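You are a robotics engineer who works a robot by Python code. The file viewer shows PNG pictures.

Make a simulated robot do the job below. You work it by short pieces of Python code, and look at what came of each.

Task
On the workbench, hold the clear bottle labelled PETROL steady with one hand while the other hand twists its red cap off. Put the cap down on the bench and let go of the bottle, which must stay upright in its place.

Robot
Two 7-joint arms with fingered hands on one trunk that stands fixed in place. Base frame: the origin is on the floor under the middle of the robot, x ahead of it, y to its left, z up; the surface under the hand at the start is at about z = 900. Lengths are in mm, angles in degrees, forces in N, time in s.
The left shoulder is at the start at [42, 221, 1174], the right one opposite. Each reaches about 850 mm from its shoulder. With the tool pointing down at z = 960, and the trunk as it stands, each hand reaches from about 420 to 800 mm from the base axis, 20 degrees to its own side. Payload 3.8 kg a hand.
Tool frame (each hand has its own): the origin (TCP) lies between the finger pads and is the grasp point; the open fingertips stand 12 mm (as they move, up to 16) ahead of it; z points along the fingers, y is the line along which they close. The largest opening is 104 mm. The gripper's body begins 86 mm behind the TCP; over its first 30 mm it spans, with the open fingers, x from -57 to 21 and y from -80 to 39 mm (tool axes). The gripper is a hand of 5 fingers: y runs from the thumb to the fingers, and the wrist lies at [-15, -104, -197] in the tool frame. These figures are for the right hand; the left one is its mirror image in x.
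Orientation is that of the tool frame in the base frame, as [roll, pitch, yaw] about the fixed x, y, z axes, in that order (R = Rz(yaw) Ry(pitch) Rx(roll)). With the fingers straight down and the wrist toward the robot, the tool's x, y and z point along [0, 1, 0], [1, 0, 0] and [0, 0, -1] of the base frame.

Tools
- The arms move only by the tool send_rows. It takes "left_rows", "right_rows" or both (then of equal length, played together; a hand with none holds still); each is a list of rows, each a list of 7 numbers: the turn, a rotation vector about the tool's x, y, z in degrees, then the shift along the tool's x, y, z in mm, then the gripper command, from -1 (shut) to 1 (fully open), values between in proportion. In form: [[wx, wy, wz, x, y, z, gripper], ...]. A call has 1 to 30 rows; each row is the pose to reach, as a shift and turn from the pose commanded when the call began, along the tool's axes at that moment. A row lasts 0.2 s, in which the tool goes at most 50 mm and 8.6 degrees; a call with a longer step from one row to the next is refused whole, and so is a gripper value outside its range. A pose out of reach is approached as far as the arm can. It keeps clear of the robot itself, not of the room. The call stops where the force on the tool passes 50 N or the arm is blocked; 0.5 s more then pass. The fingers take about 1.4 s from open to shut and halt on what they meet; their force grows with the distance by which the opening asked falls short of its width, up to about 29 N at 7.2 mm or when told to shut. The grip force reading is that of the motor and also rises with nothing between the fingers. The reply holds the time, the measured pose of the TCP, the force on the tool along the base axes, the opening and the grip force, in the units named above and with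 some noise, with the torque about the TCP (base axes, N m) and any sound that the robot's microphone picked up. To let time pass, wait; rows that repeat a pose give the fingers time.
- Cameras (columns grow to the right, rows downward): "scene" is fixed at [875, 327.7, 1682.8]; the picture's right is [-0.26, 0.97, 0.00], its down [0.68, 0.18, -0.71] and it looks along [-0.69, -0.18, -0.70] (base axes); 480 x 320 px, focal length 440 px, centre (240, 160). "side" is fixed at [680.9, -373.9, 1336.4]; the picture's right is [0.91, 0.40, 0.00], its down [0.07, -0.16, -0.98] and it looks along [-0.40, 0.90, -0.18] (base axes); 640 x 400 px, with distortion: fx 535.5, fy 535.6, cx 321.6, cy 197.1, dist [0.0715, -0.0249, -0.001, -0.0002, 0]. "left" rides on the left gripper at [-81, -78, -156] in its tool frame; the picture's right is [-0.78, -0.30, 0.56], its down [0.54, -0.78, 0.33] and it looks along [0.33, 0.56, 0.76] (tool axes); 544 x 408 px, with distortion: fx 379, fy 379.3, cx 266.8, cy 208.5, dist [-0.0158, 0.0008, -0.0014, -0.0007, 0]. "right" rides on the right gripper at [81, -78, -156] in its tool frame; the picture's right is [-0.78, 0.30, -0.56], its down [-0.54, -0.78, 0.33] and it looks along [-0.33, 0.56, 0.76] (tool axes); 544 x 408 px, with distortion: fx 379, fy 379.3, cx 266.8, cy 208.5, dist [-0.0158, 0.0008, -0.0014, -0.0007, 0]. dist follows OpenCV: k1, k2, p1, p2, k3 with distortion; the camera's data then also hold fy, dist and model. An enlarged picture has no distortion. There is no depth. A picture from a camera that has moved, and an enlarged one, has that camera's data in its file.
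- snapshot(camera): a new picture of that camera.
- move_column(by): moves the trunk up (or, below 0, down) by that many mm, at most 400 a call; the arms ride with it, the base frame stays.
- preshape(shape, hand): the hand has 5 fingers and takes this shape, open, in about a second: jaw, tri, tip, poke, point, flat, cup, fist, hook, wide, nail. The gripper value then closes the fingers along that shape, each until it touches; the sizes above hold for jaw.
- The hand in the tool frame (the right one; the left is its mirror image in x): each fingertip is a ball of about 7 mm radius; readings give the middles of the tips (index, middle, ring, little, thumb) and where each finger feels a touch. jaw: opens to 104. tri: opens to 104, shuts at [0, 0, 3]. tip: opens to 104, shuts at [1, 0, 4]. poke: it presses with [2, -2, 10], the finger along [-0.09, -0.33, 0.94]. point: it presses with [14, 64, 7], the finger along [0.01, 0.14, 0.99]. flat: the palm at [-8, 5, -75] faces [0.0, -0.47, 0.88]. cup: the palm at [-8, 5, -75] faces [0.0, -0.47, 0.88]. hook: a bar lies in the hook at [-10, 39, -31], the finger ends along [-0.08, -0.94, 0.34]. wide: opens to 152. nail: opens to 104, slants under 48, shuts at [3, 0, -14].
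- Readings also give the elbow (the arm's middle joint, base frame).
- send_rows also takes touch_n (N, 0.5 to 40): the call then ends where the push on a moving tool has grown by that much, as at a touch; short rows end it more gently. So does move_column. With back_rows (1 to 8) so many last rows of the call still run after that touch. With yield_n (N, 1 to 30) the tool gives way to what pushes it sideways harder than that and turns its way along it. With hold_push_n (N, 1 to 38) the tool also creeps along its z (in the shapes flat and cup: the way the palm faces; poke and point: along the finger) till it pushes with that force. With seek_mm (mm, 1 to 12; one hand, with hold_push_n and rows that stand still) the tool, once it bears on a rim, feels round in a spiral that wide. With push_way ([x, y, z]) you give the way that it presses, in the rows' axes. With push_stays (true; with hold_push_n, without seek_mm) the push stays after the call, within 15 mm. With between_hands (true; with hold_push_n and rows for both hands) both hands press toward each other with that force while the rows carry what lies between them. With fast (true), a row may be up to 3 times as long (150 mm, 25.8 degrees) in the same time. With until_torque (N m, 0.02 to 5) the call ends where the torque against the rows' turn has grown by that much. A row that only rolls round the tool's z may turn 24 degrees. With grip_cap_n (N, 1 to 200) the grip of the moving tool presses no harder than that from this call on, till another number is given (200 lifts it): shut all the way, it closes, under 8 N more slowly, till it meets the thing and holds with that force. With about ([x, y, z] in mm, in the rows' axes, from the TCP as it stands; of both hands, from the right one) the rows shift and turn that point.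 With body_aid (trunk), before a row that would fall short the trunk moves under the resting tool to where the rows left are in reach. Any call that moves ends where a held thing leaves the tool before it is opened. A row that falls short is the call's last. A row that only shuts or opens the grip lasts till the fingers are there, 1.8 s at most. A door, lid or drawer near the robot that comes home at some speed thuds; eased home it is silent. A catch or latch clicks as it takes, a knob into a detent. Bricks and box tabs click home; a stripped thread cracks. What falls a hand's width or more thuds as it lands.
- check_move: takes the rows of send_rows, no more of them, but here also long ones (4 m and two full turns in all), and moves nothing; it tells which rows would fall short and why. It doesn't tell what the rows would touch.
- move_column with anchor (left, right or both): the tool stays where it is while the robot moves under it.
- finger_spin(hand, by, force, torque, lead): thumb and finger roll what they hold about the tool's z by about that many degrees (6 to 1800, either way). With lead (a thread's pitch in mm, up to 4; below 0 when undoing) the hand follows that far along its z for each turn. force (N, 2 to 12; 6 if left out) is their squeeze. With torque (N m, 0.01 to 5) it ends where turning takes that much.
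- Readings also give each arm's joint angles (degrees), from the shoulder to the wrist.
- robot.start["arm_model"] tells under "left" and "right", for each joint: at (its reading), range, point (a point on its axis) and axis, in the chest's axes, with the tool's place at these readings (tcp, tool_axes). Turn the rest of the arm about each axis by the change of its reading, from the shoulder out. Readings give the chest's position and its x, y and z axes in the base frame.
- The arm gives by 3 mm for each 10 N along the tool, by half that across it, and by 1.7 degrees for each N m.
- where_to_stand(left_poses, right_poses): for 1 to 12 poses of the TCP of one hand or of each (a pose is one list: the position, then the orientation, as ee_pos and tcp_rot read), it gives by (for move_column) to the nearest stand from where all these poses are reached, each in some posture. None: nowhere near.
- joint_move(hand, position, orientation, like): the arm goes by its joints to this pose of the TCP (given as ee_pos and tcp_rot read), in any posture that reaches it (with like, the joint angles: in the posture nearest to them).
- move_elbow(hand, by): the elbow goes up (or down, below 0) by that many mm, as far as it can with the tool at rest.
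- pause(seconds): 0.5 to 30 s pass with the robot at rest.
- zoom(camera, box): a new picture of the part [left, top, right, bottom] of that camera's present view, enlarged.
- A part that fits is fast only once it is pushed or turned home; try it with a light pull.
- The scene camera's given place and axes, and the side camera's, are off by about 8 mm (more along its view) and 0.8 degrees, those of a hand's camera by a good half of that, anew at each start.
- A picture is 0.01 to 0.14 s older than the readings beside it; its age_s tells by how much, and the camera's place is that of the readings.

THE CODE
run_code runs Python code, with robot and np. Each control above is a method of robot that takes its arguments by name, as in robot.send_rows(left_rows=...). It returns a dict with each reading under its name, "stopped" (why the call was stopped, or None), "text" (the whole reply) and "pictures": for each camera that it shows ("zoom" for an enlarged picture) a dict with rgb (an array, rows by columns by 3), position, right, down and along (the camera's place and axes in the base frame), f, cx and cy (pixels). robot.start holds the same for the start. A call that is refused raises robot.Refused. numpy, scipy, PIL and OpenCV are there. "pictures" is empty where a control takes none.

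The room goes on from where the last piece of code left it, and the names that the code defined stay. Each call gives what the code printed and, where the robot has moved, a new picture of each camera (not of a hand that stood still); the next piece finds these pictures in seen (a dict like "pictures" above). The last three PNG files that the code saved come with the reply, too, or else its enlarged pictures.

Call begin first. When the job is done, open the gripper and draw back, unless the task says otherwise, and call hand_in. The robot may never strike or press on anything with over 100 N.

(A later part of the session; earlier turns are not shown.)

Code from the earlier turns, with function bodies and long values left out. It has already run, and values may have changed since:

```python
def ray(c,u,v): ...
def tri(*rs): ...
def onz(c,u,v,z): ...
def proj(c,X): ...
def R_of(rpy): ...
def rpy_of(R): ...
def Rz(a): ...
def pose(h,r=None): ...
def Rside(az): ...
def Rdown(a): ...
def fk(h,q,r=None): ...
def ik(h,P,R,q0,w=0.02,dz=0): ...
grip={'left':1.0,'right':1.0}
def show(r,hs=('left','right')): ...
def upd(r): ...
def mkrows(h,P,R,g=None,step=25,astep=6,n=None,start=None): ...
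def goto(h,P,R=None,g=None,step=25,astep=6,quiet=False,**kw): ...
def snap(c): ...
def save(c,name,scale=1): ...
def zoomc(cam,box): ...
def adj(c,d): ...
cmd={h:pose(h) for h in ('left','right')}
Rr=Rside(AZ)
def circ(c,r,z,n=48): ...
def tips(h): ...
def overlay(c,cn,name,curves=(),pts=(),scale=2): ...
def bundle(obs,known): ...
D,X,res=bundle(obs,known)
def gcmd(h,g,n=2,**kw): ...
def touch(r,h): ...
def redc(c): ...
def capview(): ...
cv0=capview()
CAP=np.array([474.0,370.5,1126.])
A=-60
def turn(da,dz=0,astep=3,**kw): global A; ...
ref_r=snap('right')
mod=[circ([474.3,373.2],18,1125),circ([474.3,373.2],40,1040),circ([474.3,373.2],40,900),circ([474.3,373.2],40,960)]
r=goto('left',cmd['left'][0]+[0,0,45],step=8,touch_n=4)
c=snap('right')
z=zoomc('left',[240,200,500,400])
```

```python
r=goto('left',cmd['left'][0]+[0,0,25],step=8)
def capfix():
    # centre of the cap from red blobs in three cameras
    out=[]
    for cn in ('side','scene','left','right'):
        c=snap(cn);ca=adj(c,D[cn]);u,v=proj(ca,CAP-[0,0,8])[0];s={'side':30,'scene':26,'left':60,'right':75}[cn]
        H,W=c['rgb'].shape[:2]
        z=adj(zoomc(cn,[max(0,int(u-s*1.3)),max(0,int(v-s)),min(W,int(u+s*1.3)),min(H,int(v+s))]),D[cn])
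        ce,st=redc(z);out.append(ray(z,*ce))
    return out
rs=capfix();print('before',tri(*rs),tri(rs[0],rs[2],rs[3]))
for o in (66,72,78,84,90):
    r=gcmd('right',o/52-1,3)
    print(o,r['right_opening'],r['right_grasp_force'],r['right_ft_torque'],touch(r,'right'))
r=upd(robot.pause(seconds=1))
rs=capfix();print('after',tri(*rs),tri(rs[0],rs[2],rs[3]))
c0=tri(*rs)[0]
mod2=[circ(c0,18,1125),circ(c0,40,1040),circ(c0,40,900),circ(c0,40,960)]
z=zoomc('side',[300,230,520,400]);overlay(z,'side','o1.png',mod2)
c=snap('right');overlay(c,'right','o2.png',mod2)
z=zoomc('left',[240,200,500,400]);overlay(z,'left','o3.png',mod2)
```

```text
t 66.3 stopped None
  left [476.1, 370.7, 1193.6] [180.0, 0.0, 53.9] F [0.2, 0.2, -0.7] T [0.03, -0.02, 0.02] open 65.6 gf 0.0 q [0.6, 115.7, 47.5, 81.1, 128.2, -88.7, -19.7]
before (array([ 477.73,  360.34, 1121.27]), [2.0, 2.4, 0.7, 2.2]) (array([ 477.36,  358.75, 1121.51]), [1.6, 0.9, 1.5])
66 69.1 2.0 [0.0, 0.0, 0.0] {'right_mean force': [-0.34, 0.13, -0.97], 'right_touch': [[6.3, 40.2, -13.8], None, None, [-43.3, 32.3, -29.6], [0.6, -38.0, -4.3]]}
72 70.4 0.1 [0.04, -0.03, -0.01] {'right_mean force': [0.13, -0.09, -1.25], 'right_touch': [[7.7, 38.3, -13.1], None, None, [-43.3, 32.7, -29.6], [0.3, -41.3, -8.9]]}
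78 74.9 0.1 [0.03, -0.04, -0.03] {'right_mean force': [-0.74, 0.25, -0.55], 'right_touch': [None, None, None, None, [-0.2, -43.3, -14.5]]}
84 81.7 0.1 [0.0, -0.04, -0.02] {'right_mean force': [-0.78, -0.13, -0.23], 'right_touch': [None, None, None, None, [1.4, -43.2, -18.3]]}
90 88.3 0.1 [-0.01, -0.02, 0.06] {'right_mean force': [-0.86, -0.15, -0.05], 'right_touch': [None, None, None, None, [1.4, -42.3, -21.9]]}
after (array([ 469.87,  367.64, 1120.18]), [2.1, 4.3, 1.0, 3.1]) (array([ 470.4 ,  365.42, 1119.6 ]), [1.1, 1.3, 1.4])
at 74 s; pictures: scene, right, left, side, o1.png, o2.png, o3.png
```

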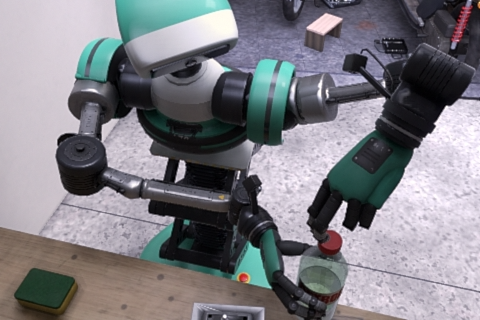

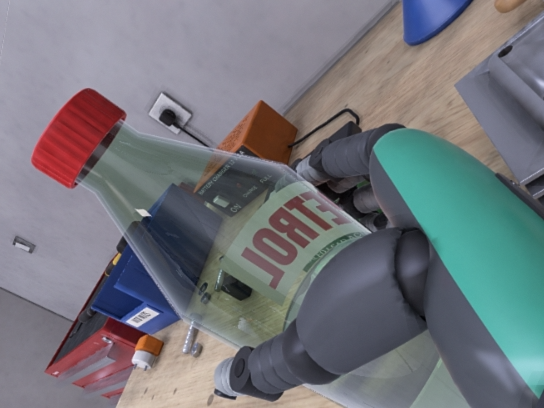

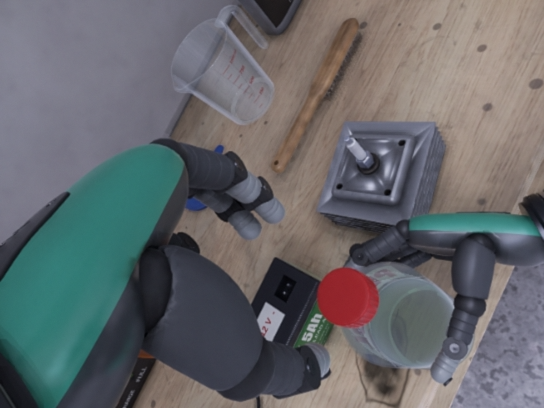

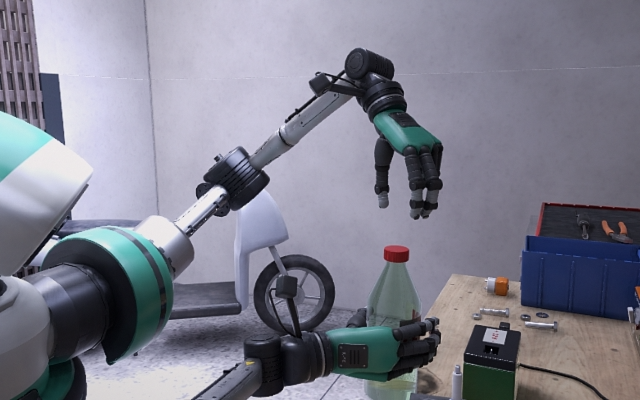

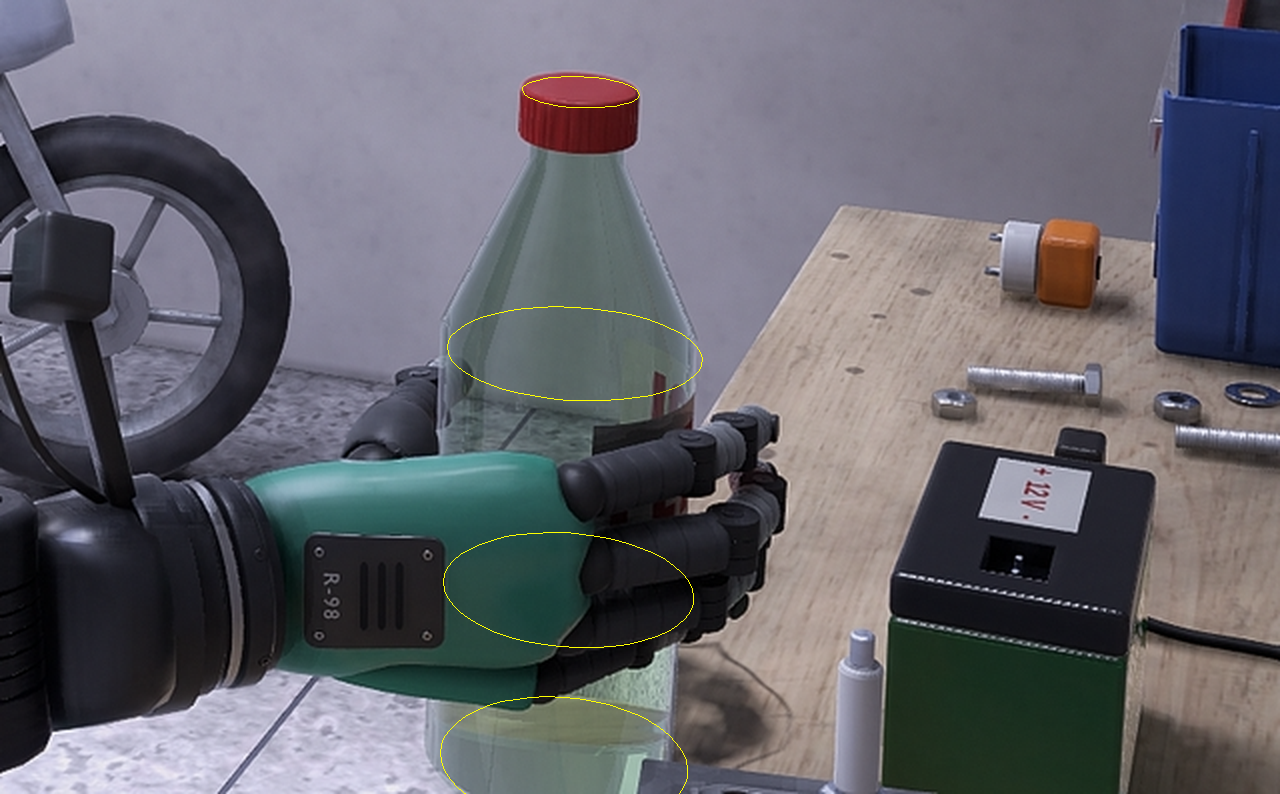

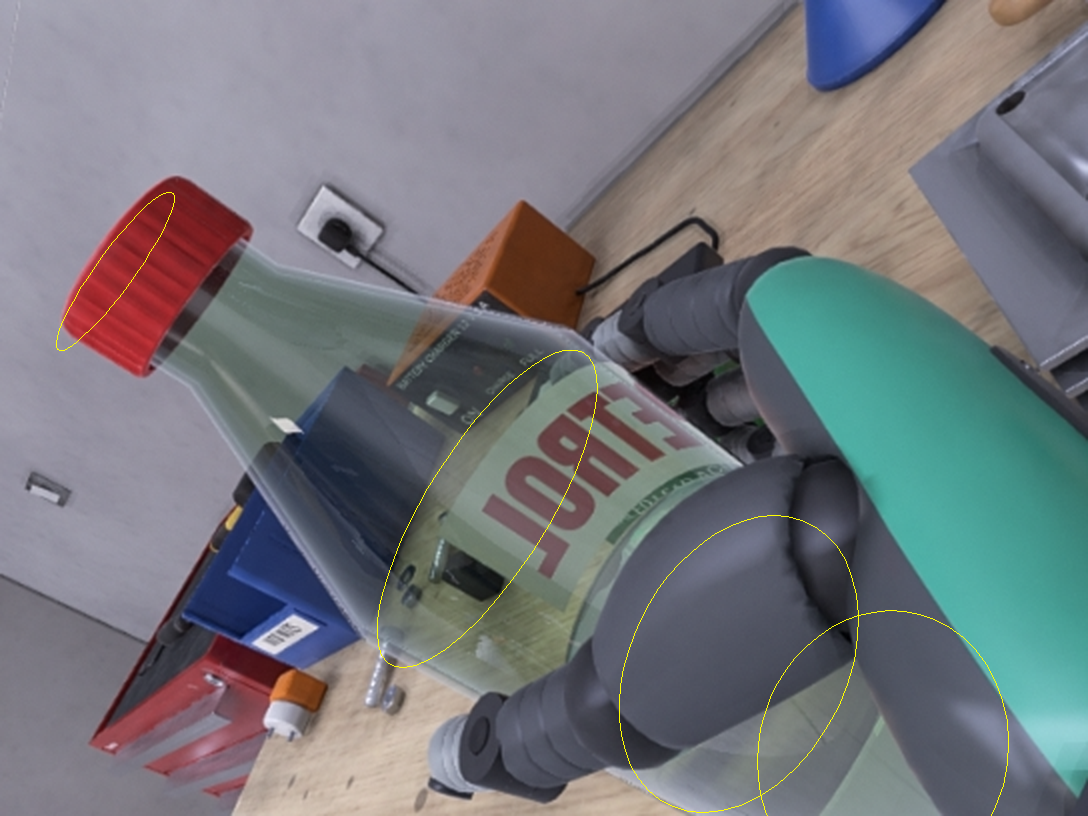

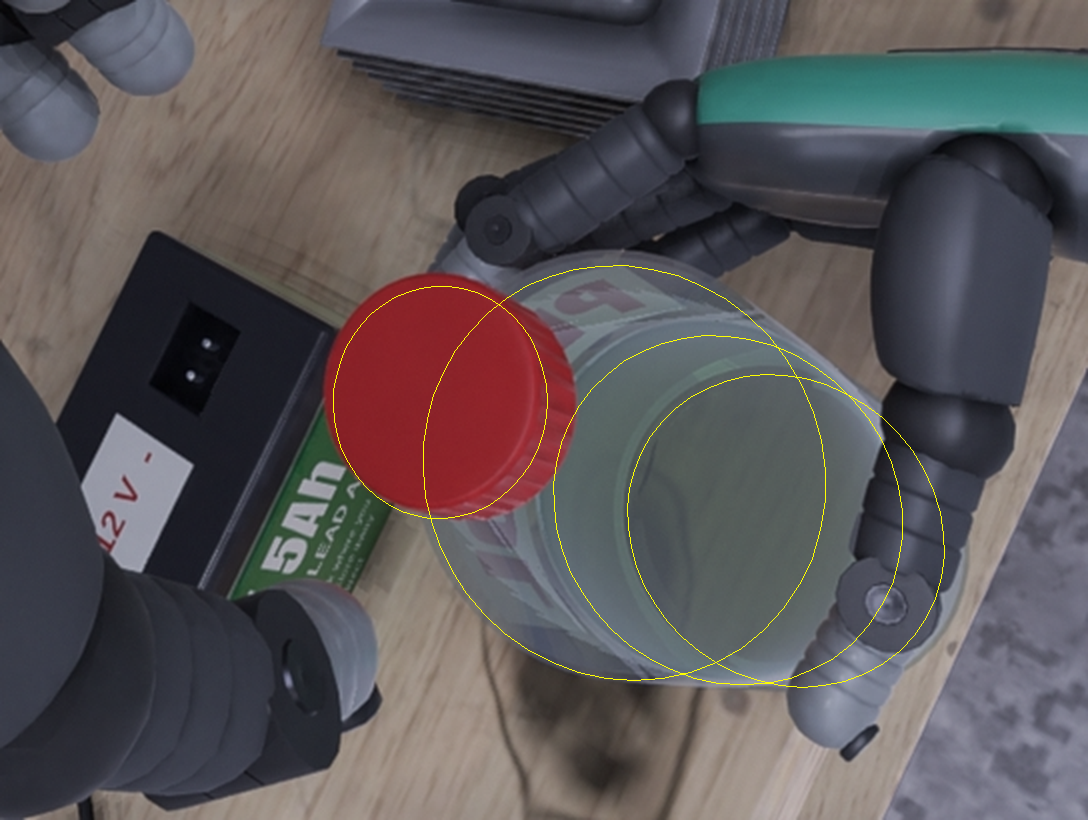

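```python
print(cmd['right'][0])
r=goto('right',cmd['right'][0]-Rr[:,1]*9-Rr[:,2]*9,step=2)
r=upd(robot.pause(seconds=1));print(touch(r,'right'))
rs=capfix();print('after',tri(*rs),tri(rs[0],rs[2],rs[3]))
c0=tri(rs[0],rs[2],rs[3])[0]
P,R=pose('right');print('in tool',R.T@(c0-P))
mod2=[circ(c0,18,1127),circ(c0,40,1048),circ(c0,40,900),circ(c0,40,960)]
z=zoomc('side',[300,230,520,400]);overlay(z,'side','o1.png',mod2)
c=snap('right');overlay(c,'right','o2.png',mod2)
z=zoomc('left',[240,200,500,400]);overlay(z,'left','o3.png',mod2)
```

```text
[ 476.5  377.9 1018. ]
t 76.4 stopped None
  right [465.2, 370.6, 1019.7] [-85.1, -89.9, -12.8] F [0.6, 0.9, 0.0] T [-0.01, 0.05, 0.0] open 87.6 gf 0.1 q [102.9, -11.3, -98.6, 88.3, -6.9, -55.1, -169.7]
{'right_mean force': [0.05, 0.15, 0.16]}
after (array([ 463.83,  366.65, 1119.72]), [2.5, 5.0, 1.9, 2.6]) (array([ 464.41,  364.02, 1119.07]), [1.2, 0.9, 1.0])
in tool [99.37  0.17 -6.78]
at 77 s; pictures: scene, right, side, o1.png, o2.png, o3.png
```

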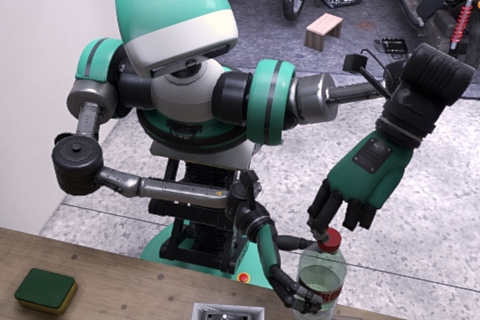

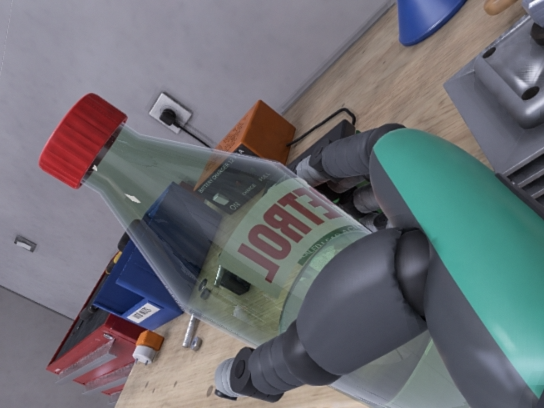

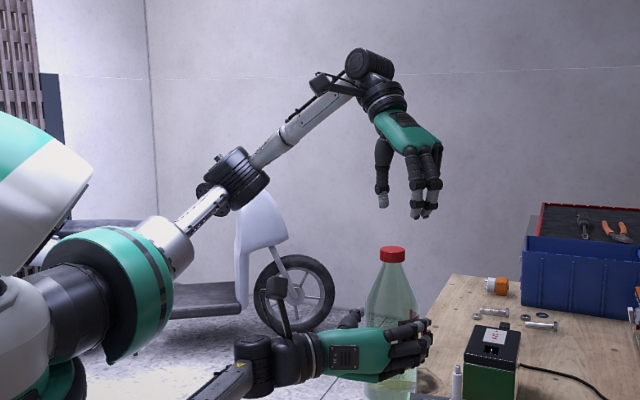

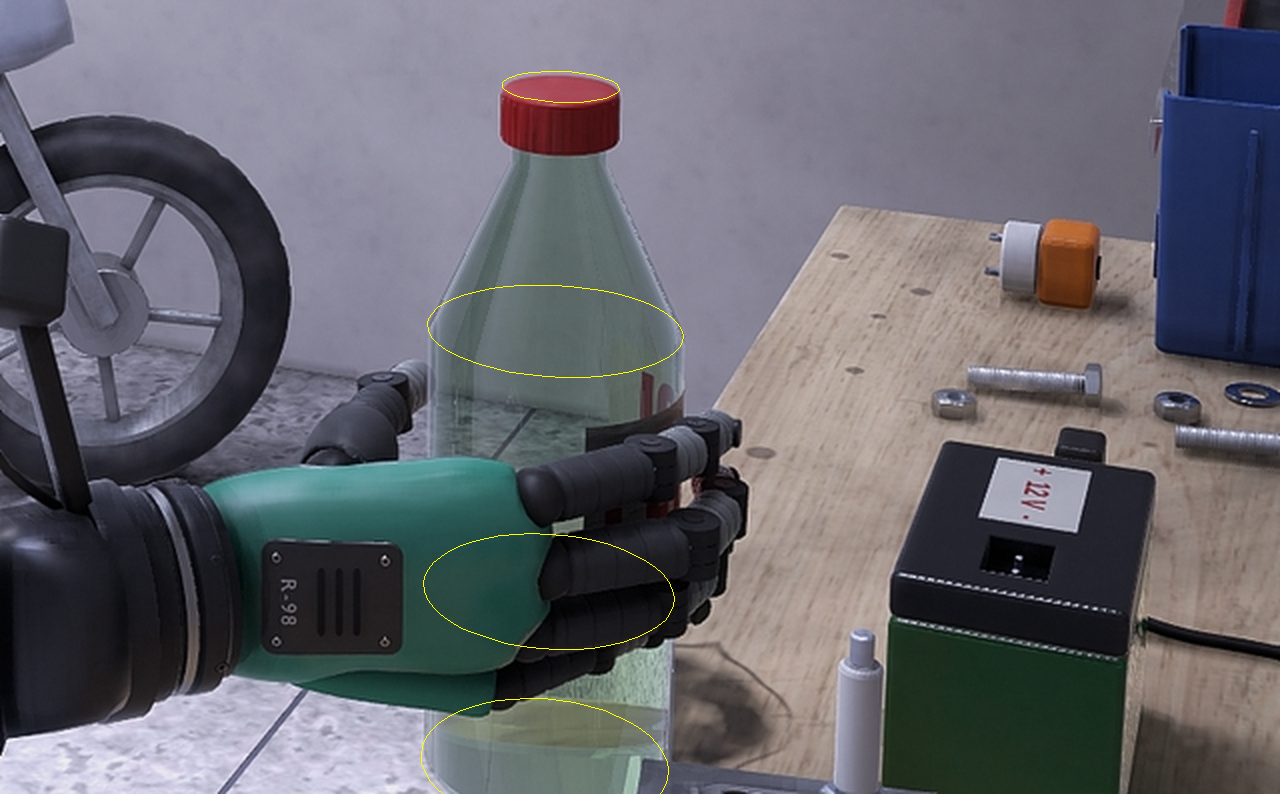

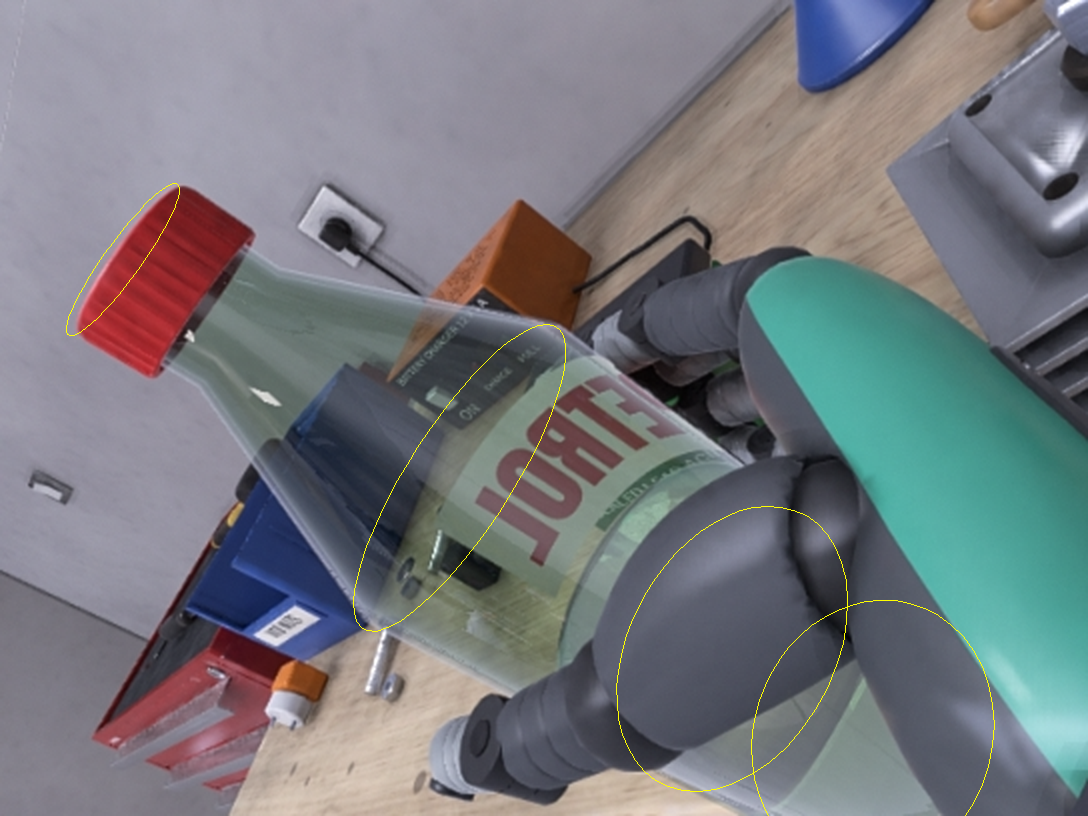

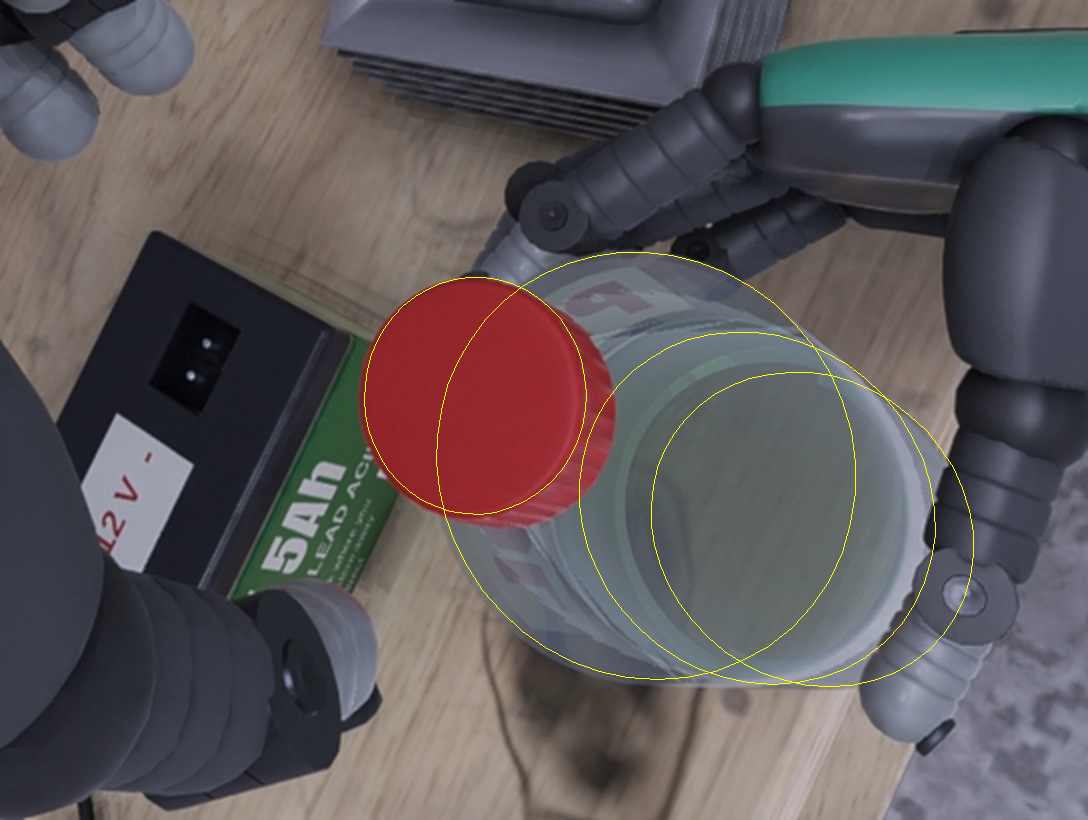

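```python
r=goto('right',cmd['right'][0]-Rr[:,2]*6.5+Rr[:,1]*0.5,step=2)
for o in (82,78,74):
    r=gcmd('right',o/52-1,3);print(o,r['right_opening'],r['right_grasp_force'],r['right_ft_torque'],touch(r,'right'))
r=gcmd('right',-1,4,grip_cap_n=20);print(r['right_opening'],r['right_grasp_force'],r['right_ft_torque'],touch(r,'right'))
CAP=np.array([464.4,364,1127.])
rs=capfix();print('after',tri(rs[0],rs[2],rs[3]))
r=upd(robot.pause(seconds=2));print(r['right_opening'],r['right_grasp_force'],r['right_ft_torque'],touch(r,'right'))
rs=capfix();print('after',tri(rs[0],rs[2],rs[3]))
z=zoomc('side',[300,230,520,400]);overlay(z,'side','o1.png',mod2)
z=zoomc('left',[240,200,500,400]);overlay(z,'left','o3.png',mod2)
```

```text
t 78.4 stopped None
  right [464.3, 364.4, 1018.3] [-85.1, -89.9, -12.7] F [-0.4, 1.2, -0.7] T [-0.01, -0.03, 0.0] open 88.0 gf 0.1 q [103.0, -10.2, -98.6, 89.7, -6.9, -55.4, -169.7]
82 82.9 0.2 [-0.01, -0.02, 0.01] {'right_mean force': [-0.1, 0.06, -0.09]}
78 78.1 5.3 [0.0, -0.01, 0.05] {'right_mean force': [0.77, 0.39, 0.07], 'right_touch': [[5.7, 39.6, 3.6], None, [-26.9, 39.3, 1.6], [-43.0, 36.3, -14.3], [-0.5, -39.6, -3.2]]}
74 73.8 3.3 [-0.05, -0.03, 0.02] {'right_mean force': [0.76, 0.4, 0.03], 'right_touch': [[6.2, 39.2, 3.0], [-11.0, 38.9, 2.8], [-27.1, 38.3, 0.7], [-42.6, 36.6, -14.7], [-0.2, -40.5, -0.9]]}
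71.5 20.4 [-0.04, 0.01, 0.02] {'right_mean force': [0.37, 0.61, 0.39], 'right_touch': [[6.6, 39.2, 1.4], [-10.5, 39.1, 2.5], [-28.1, 38.2, 1.2], [-43.1, 35.7, -14.7], [0.1, -39.2, -1.9]]}
after (array([ 462.27,  360.27, 1119.03]), [1.1, 1.3, 1.5])
71.4 19.7 [-0.11, -0.12, 0.04] {'right_mean force': [0.54, 0.46, 0.09], 'right_touch': [[6.6, 39.3, 3.0], [-11.7, 38.8, 1.8], [-27.3, 38.5, 1.4], [-42.4, 36.4, -13.5], [0.6, -39.9, -1.7]]}
after (array([ 462.17,  360.25, 1119.05]), [1.1, 1.3, 1.5])
at 87 s; pictures: scene, right, side, o1.png, o3.png
```

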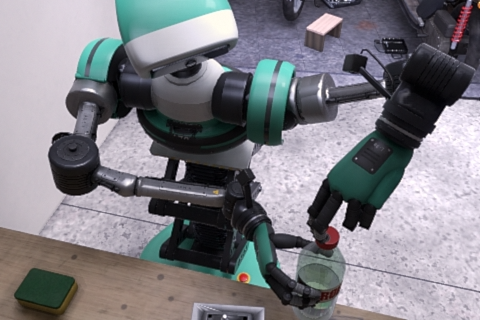

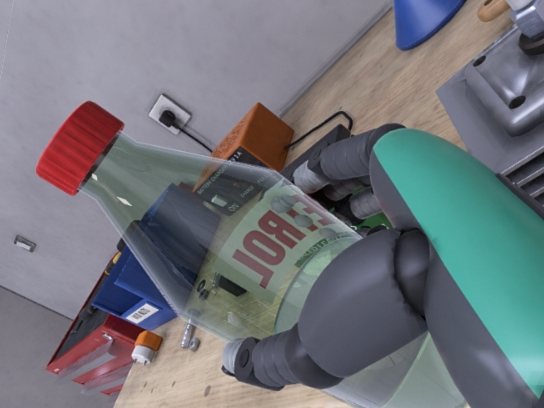

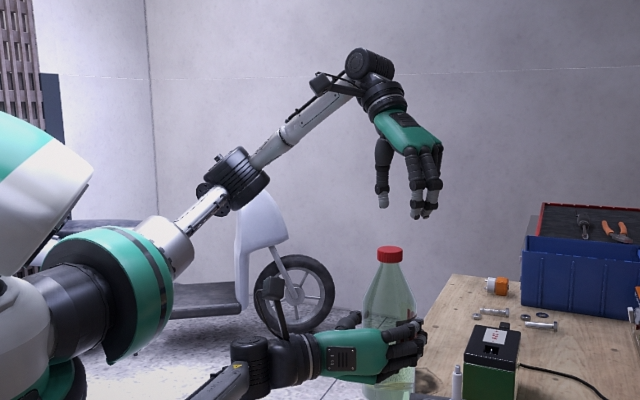

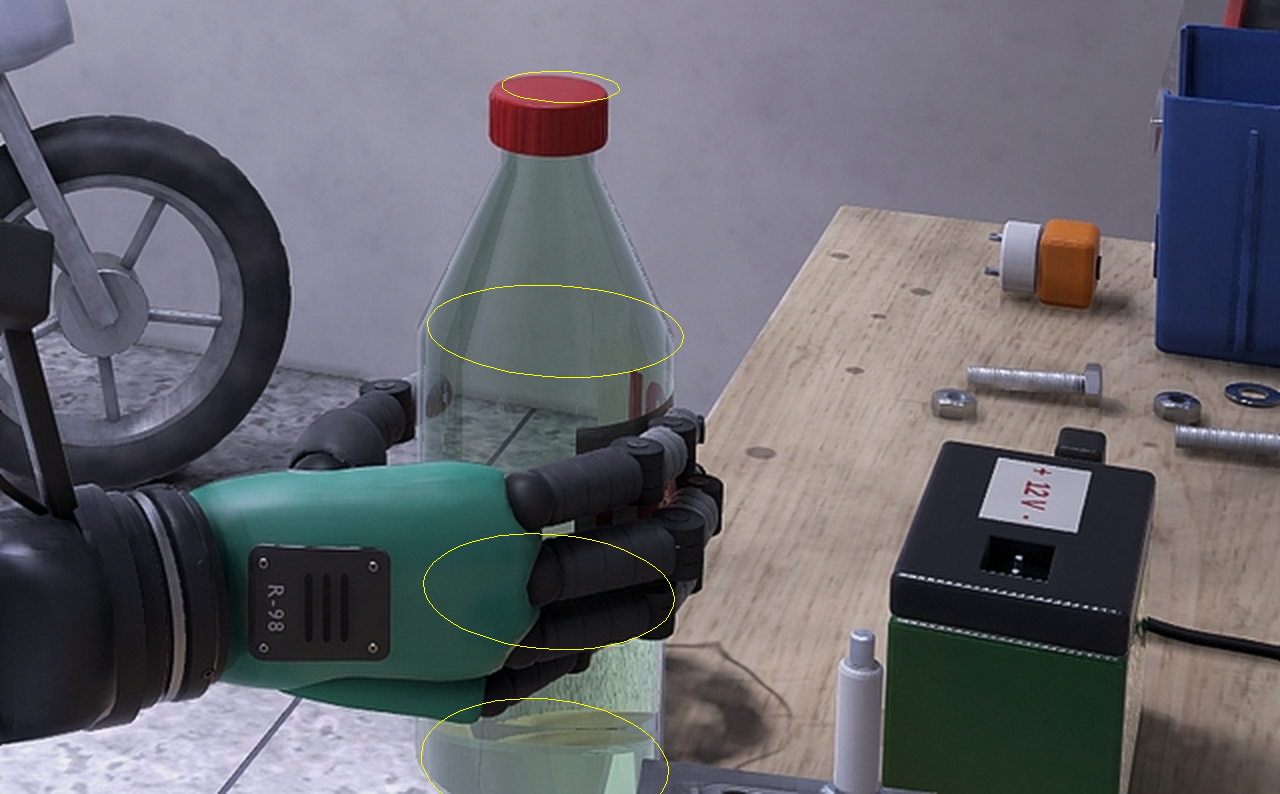

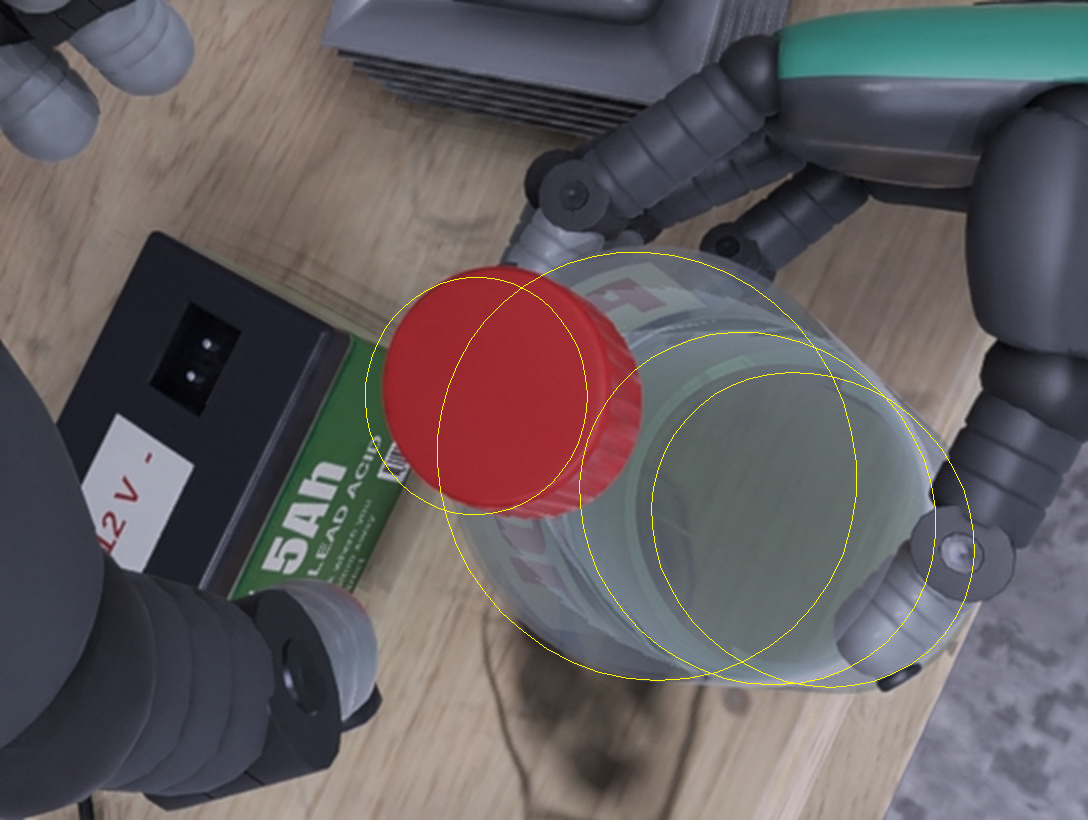

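```python
P0=cmd['right'][0].copy()
def hold(h,n=3):
    return gcmd(h,grip[h],n)
r=goto('right',P0+[0,0,2],step=1,quiet=True);r=hold('right');print(r['right_ee_pos'],r['right_mean force'],r['right_ft_torque'])
r=goto('right',P0+[11.5,11,2],step=1.5,quiet=True);r=hold('right');print(r['right_ee_pos'],r['right_mean force'],r['right_ft_torque'])
r=goto('right',P0+[11.5,11,0],step=0.7,quiet=True);r=hold('right');print(r['right_ee_pos'],r['right_mean force'],r['right_ft_torque'],touch(r,'right'))
CAP=np.array([474,372,1127.])
rs=capfix();c0=tri(rs[0],rs[2],rs[3]);print('after',c0);c0=c0[0]
mod2=[circ(c0,18,1127),circ(c0,40,1048),circ(c0,40,900),circ(c0,40,960)]
z=zoomc('side',[300,230,520,400]);overlay(z,'side','o1.png',mod2)
z=zoomc('left',[240,200,500,400]);overlay(z,'left','o3.png',mod2)
```

```text
[464.5, 366.1, 1020.0] [-0.24, -0.23, -3.09] [-0.04, -0.04, 0.01]
[475.5, 374.1, 1020.5] [0.03, -0.21, -3.59] [-0.02, 0.05, 0.0]
[475.5, 375.0, 1018.7] [0.13, 0.88, -0.02] [-0.01, -0.03, 0.01] {'right_mean force': [0.13, 0.88, -0.02], 'right_touch': [[6.3, 39.6, 1.8], [-11.7, 39.1, 1.6], [-27.2, 38.6, 1.2], [-43.3, 35.5, -15.3], [0.4, -40.1, -1.7]]}
after (array([ 473.98,  370.54, 1119.83]), [1.3, 1.2, 1.4])
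at 93 s; pictures: scene, right, side, o1.png, o3.png
```

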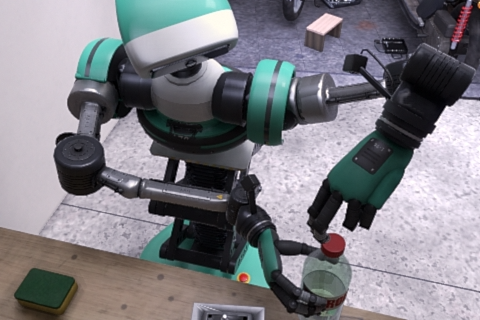

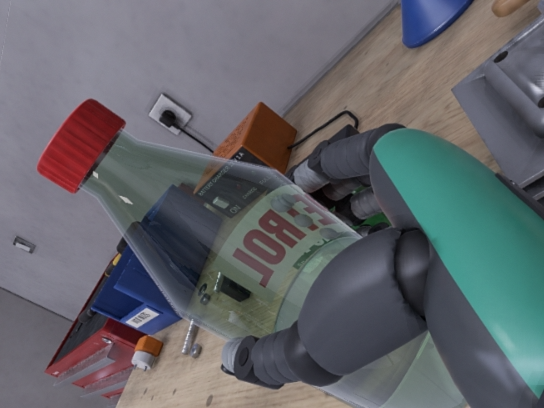

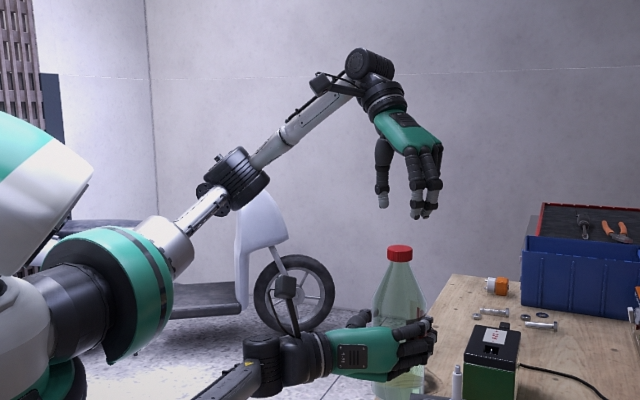

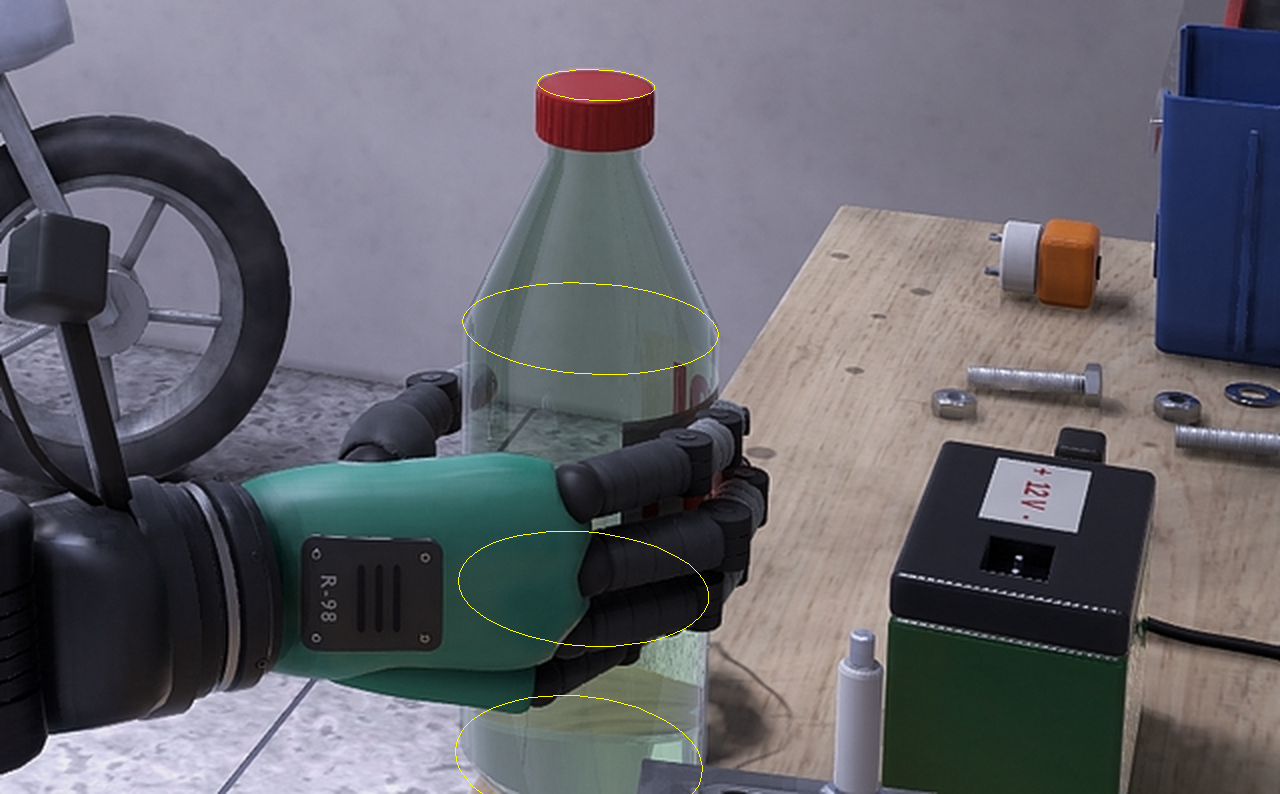

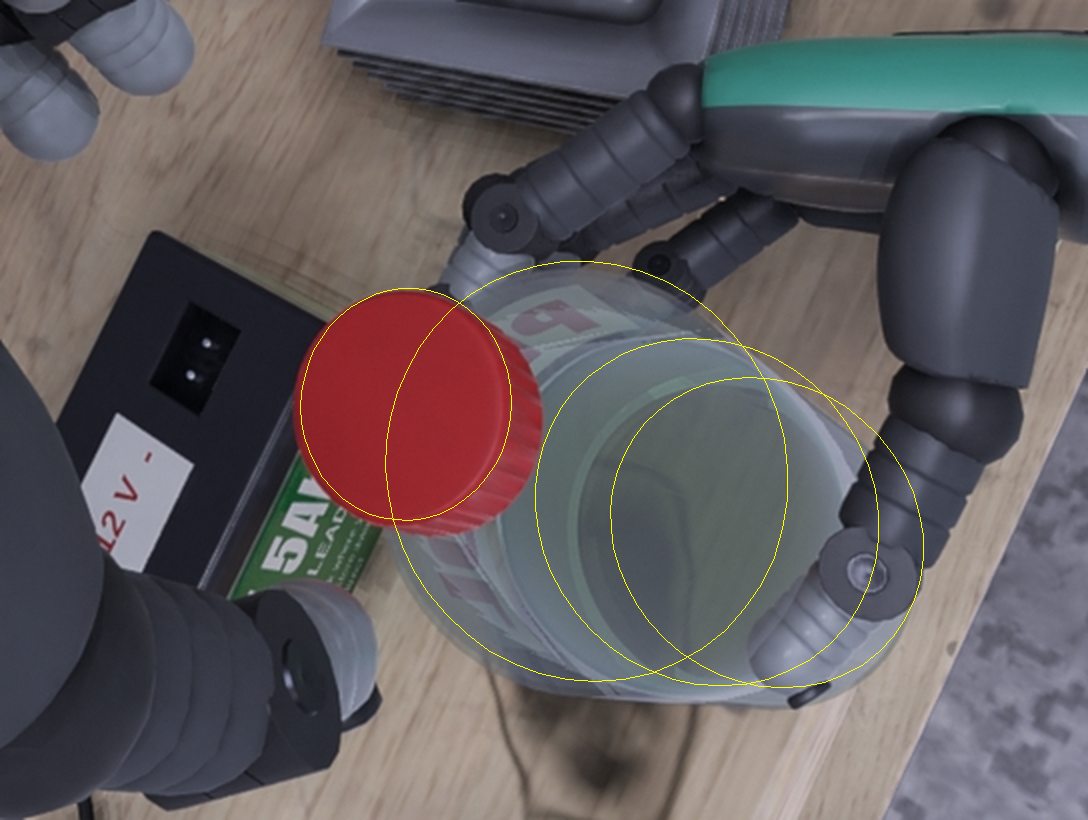

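```python
A=-60
r=goto('left',[476,371,1165],Rdown(A),g=56/52-1)
r=goto('left',[476,371,1125],Rdown(A),step=8,touch_n=3)
for o in (40,36,33):
    r=gcmd('left',o/52-1,3,grip_cap_n=10)
    print(o,r['left_opening'],r['left_grasp_force'],r['left_ee_pos'],touch(r,'left'),r['right_grasp_force'])
z=zoomc('right',[0,50,200,230]);save(z,'o2.png')
z=zoomc('left',[220,220,370,340]);save(z,'o1.png')
```

```text
t 94.7 stopped None
  left [476.8, 369.9, 1164.2] [180.0, 0.0, 30.1] F [0.3, -0.7, -0.5] T [-0.03, 0.0, 0.01] open 54.3 gf 0.0 q [-8.4, 116.2, 50.4, 75.2, 138.6, -94.3, -44.6]
t 96.7 stopped None
  left [475.2, 371.8, 1123.3] [180.0, -0.1, 30.1] F [0.3, -0.5, 0.0] T [0.02, 0.0, 0.02] open 54.3 gf 0.0 q [-8.1, 110.7, 48.5, 82.6, 135.4, -90.4, -44.1]
40 39.8 0.0 [475.2, 371.7, 1123.7] {'left_mean force': [-0.17, 0.16, 0.14]} 19.3
36 36.7 0.0 [475.1, 371.7, 1123.7] {'left_mean force': [-0.33, 0.31, 0.0]} 20.6
33 32.2 0.1 [475.8, 371.8, 1125.3] {'left_mean force': [-0.4, 0.57, 0.32], 'left_touch': [None, None, None, None, [0.4, -19.3, 3.4]]} 19.5
at 100 s; pictures: scene, left, side, o2.png, o1.png
```

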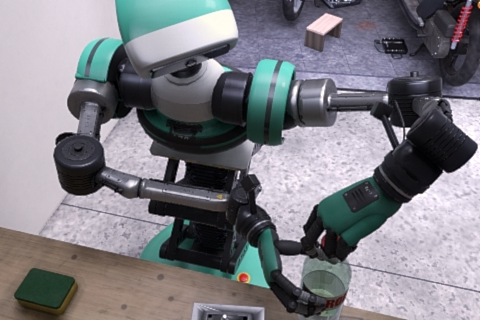

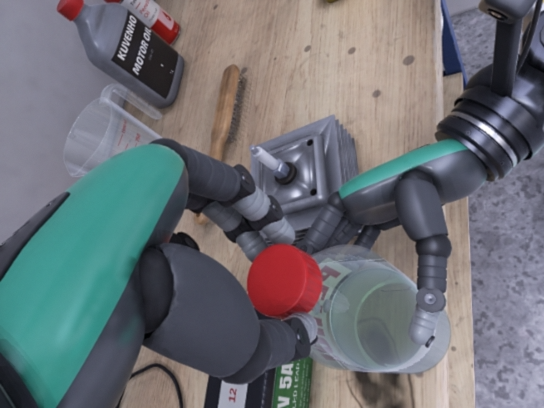

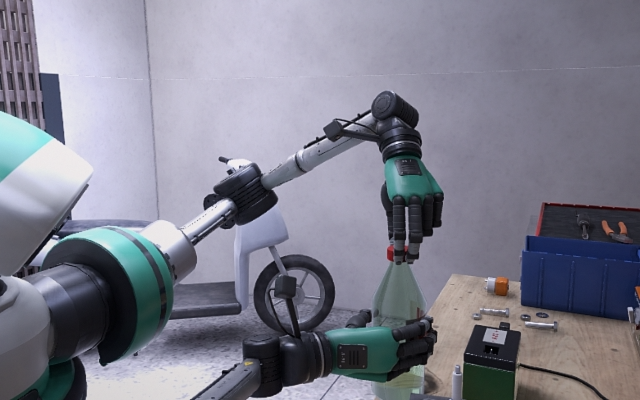

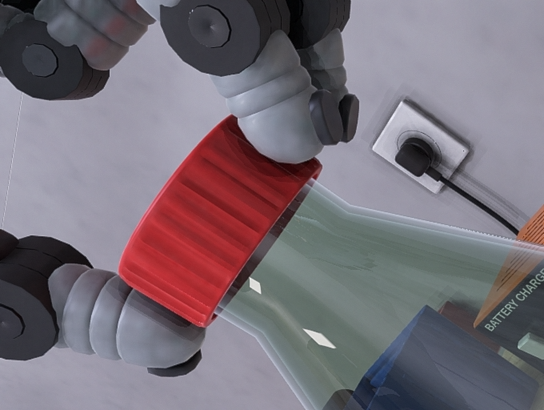

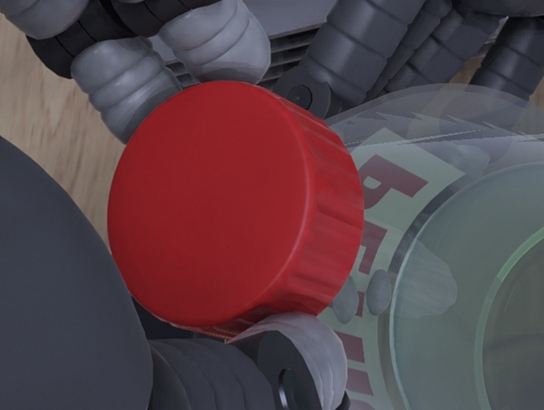

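```python
r=goto('left',cmd['left'][0]+Rdown(A)[:,1]*-1.5+[0,0,-0.5],quiet=True)
r=gcmd('left',-1,4,grip_cap_n=10);print(r['left_opening'],r['left_grasp_force'],r['left_ee_pos'],touch(r,'left'),r['right_grasp_force'])
for i in range(3):
    r=turn(8,0.05,astep=2,until_torque=0.25);print('    ',r['left_touch'] if 'left_touch' in r else None,r['left_fingertips'][4])
    if r['stopped'] or abs(r['left_fingertips'][4][0])>6: break
z=zoomc('right',[0,50,200,230]);save(z,'o2.png')
z=zoomc('left',[220,220,370,340]);save(z,'o1.png')
```

```text
29.2 10.4 [476.1, 371.8, 1124.8] {'left_mean force': [-0.39, 0.05, 0.14], 'left_touch': [[-7.4, 17.1, 4.2], [6.7, 17.6, 3.8], None, None, [-0.3, -17.4, 2.8]]} 20.7
A -52 None [473.8, 371.8, 1123.6] [-179.9, 0.2, 38.1] F [-0.14, -0.3, -0.07] T [-0.03, -0.02, -0.05] o 28.6 | R [475.3, 374.8, 1018.7] [-0.39, 0.02, 0.12] [-0.03, 0.03, 0.06] []
     [[-7.4, 15.8, 3.8], [6.3, 18.0, 3.8], None, None, [2.1, -18.3, 3.5]] [2.2, -22.7, 3.1]
A -44 None [473.9, 372.2, 1123.7] [179.8, 0.2, 46.0] F [0.62, 0.03, -0.42] T [0.03, 0.02, -0.05] o 28.7 | R [475.2, 374.8, 1018.7] [-0.62, 0.46, 0.48] [-0.05, -0.01, 0.02] []
     [[-7.2, 16.9, 4.1], [7.4, 17.1, 4.6], None, None, [1.0, -18.5, 3.1]] [0.5, -23.8, 2.7]
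A -36 None [473.9, 371.7, 1123.7] [-179.7, 0.1, 54.1] F [0.69, -0.53, -0.17] T [-0.02, 0.0, -0.06] o 28.6 | R [475.3, 374.9, 1018.7] [-0.93, 0.09, 0.1] [-0.03, -0.05, 0.02] []
     [[-7.7, 16.4, 3.9], [6.2, 16.9, 4.5], None, None, [1.3, -17.5, 2.2]] [0.5, -23.8, 2.7]
at 107 s; pictures: scene, left, side, o2.png, o1.png
```

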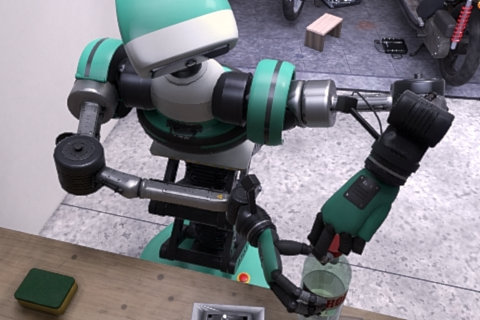

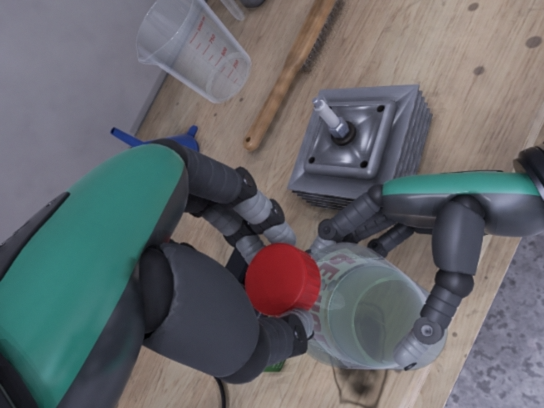

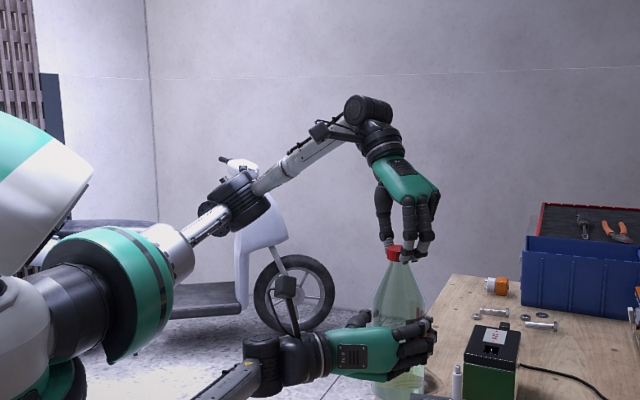

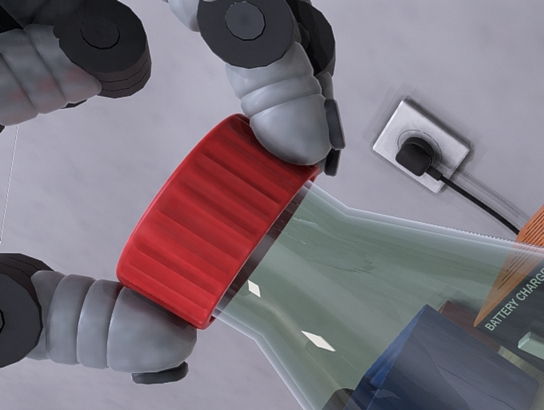

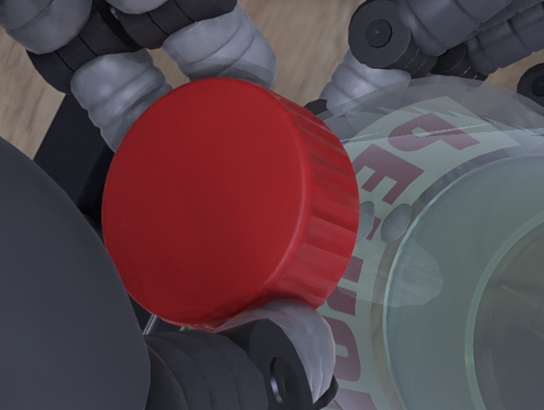

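```python
tot=24
def stroke(Aend):
    global tot
    while A<Aend-1:
        da=min(20,Aend-A)
        r=turn(da,da/360*3,astep=4,until_torque=0.3);tot+=da
        print('    tot',tot,r.get('left_touch'),r['left_fingertips'][4])
        F=np.array(r.get('left_mean force',r['left_wrist_force']))
        if r['stopped'] or abs(r['left_fingertips'][4][0])>6 or np.linalg.norm(F)>5: print('BREAK');return False
    return True
stroke(70)
z=zoomc('right',[0,50,200,230]);save(z,'o2.png')
z=zoomc('left',[220,220,370,340]);save(z,'o1.png')
```

```text
A -16 None [474.0, 371.4, 1124.0] [-180.0, 0.2, 74.0] F [0.42, 0.15, 0.0] T [0.0, -0.03, 0.0] o 29.2 | R [475.5, 374.6, 1018.7] [-0.48, -0.31, -0.1] [-0.07, -0.05, 0.0] []
    tot 44 [[-7.4, 16.4, 3.9], [5.6, 16.4, 4.3], None, None, [0.4, -18.3, 2.7]] [1.6, -23.9, 3.8]
A 4 None [475.5, 371.4, 1124.2] [-179.9, 0.2, 93.9] F [0.02, 0.8, 0.04] T [-0.04, 0.01, -0.03] o 28.5 | R [475.6, 374.8, 1018.6] [0.09, -0.14, 0.27] [-0.09, 0.01, 0.03] []
    tot 64 [[-7.2, 16.2, 4.6], [5.9, 16.7, 4.1], None, None, [0.8, -18.2, 3.9]] [-0.7, -23.5, 3.4]
A 24 None [474.3, 372.4, 1124.3] [179.9, 0.2, 113.9] F [0.55, 0.3, 0.01] T [0.04, -0.02, -0.06] o 29.1 | R [475.6, 374.2, 1019.7] [-0.45, -0.52, -0.26] [-0.06, 0.0, 0.02] []
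    tot 84 [[-7.1, 16.7, 3.9], [5.4, 16.8, 4.2], None, None, [0.6, -17.7, 3.1]] [-1.4, -23.0, 3.0]
A 44 None [474.1, 372.9, 1124.5] [-179.9, 0.2, 133.8] F [-0.11, 0.58, -0.19] T [-0.02, 0.0, -0.07] o 29.2 | R [475.5, 374.7, 1019.6] [-0.71, 0.08, -0.36] [-0.03, 0.02, 0.03] []
    tot 104 [[-6.5, 17.4, 3.2], [5.8, 17.1, 4.3], None, None, [1.1, -17.7, 3.4]] [0.9, -22.6, 3.3]
A 64 None [474.7, 371.3, 1125.2] [-179.9, -0.1, 153.9] F [-0.13, 0.5, -0.89] T [0.06, -0.04, 0.0] o 29.7 | R [475.6, 374.4, 1019.7] [-0.15, -1.06, -0.08] [-0.02, -0.01, 0.06] []
    tot 124 [[-6.8, 16.8, 4.2], [4.6, 16.8, 4.1], None, None, [-0.7, -18.5, 2.5]] [-0.8, -23.1, 3.3]
A 70 None [474.6, 371.0, 1125.0] [179.9, -0.1, 160.2] F [0.41, 0.97, 0.04] T [0.07, -0.04, -0.04] o 29.8 | R [475.4, 374.4, 1019.6] [-0.36, -0.29, -0.26] [0.0, -0.05, 0.03] []
    tot 130 [[-7.7, 17.6, 4.0], [6.2, 16.8, 4.2], None, None, [0.3, -17.5, 3.2]] [1.0, -23.5, 3.1]
at 117 s; pictures: scene, left, side, o2.png, o1.png
```

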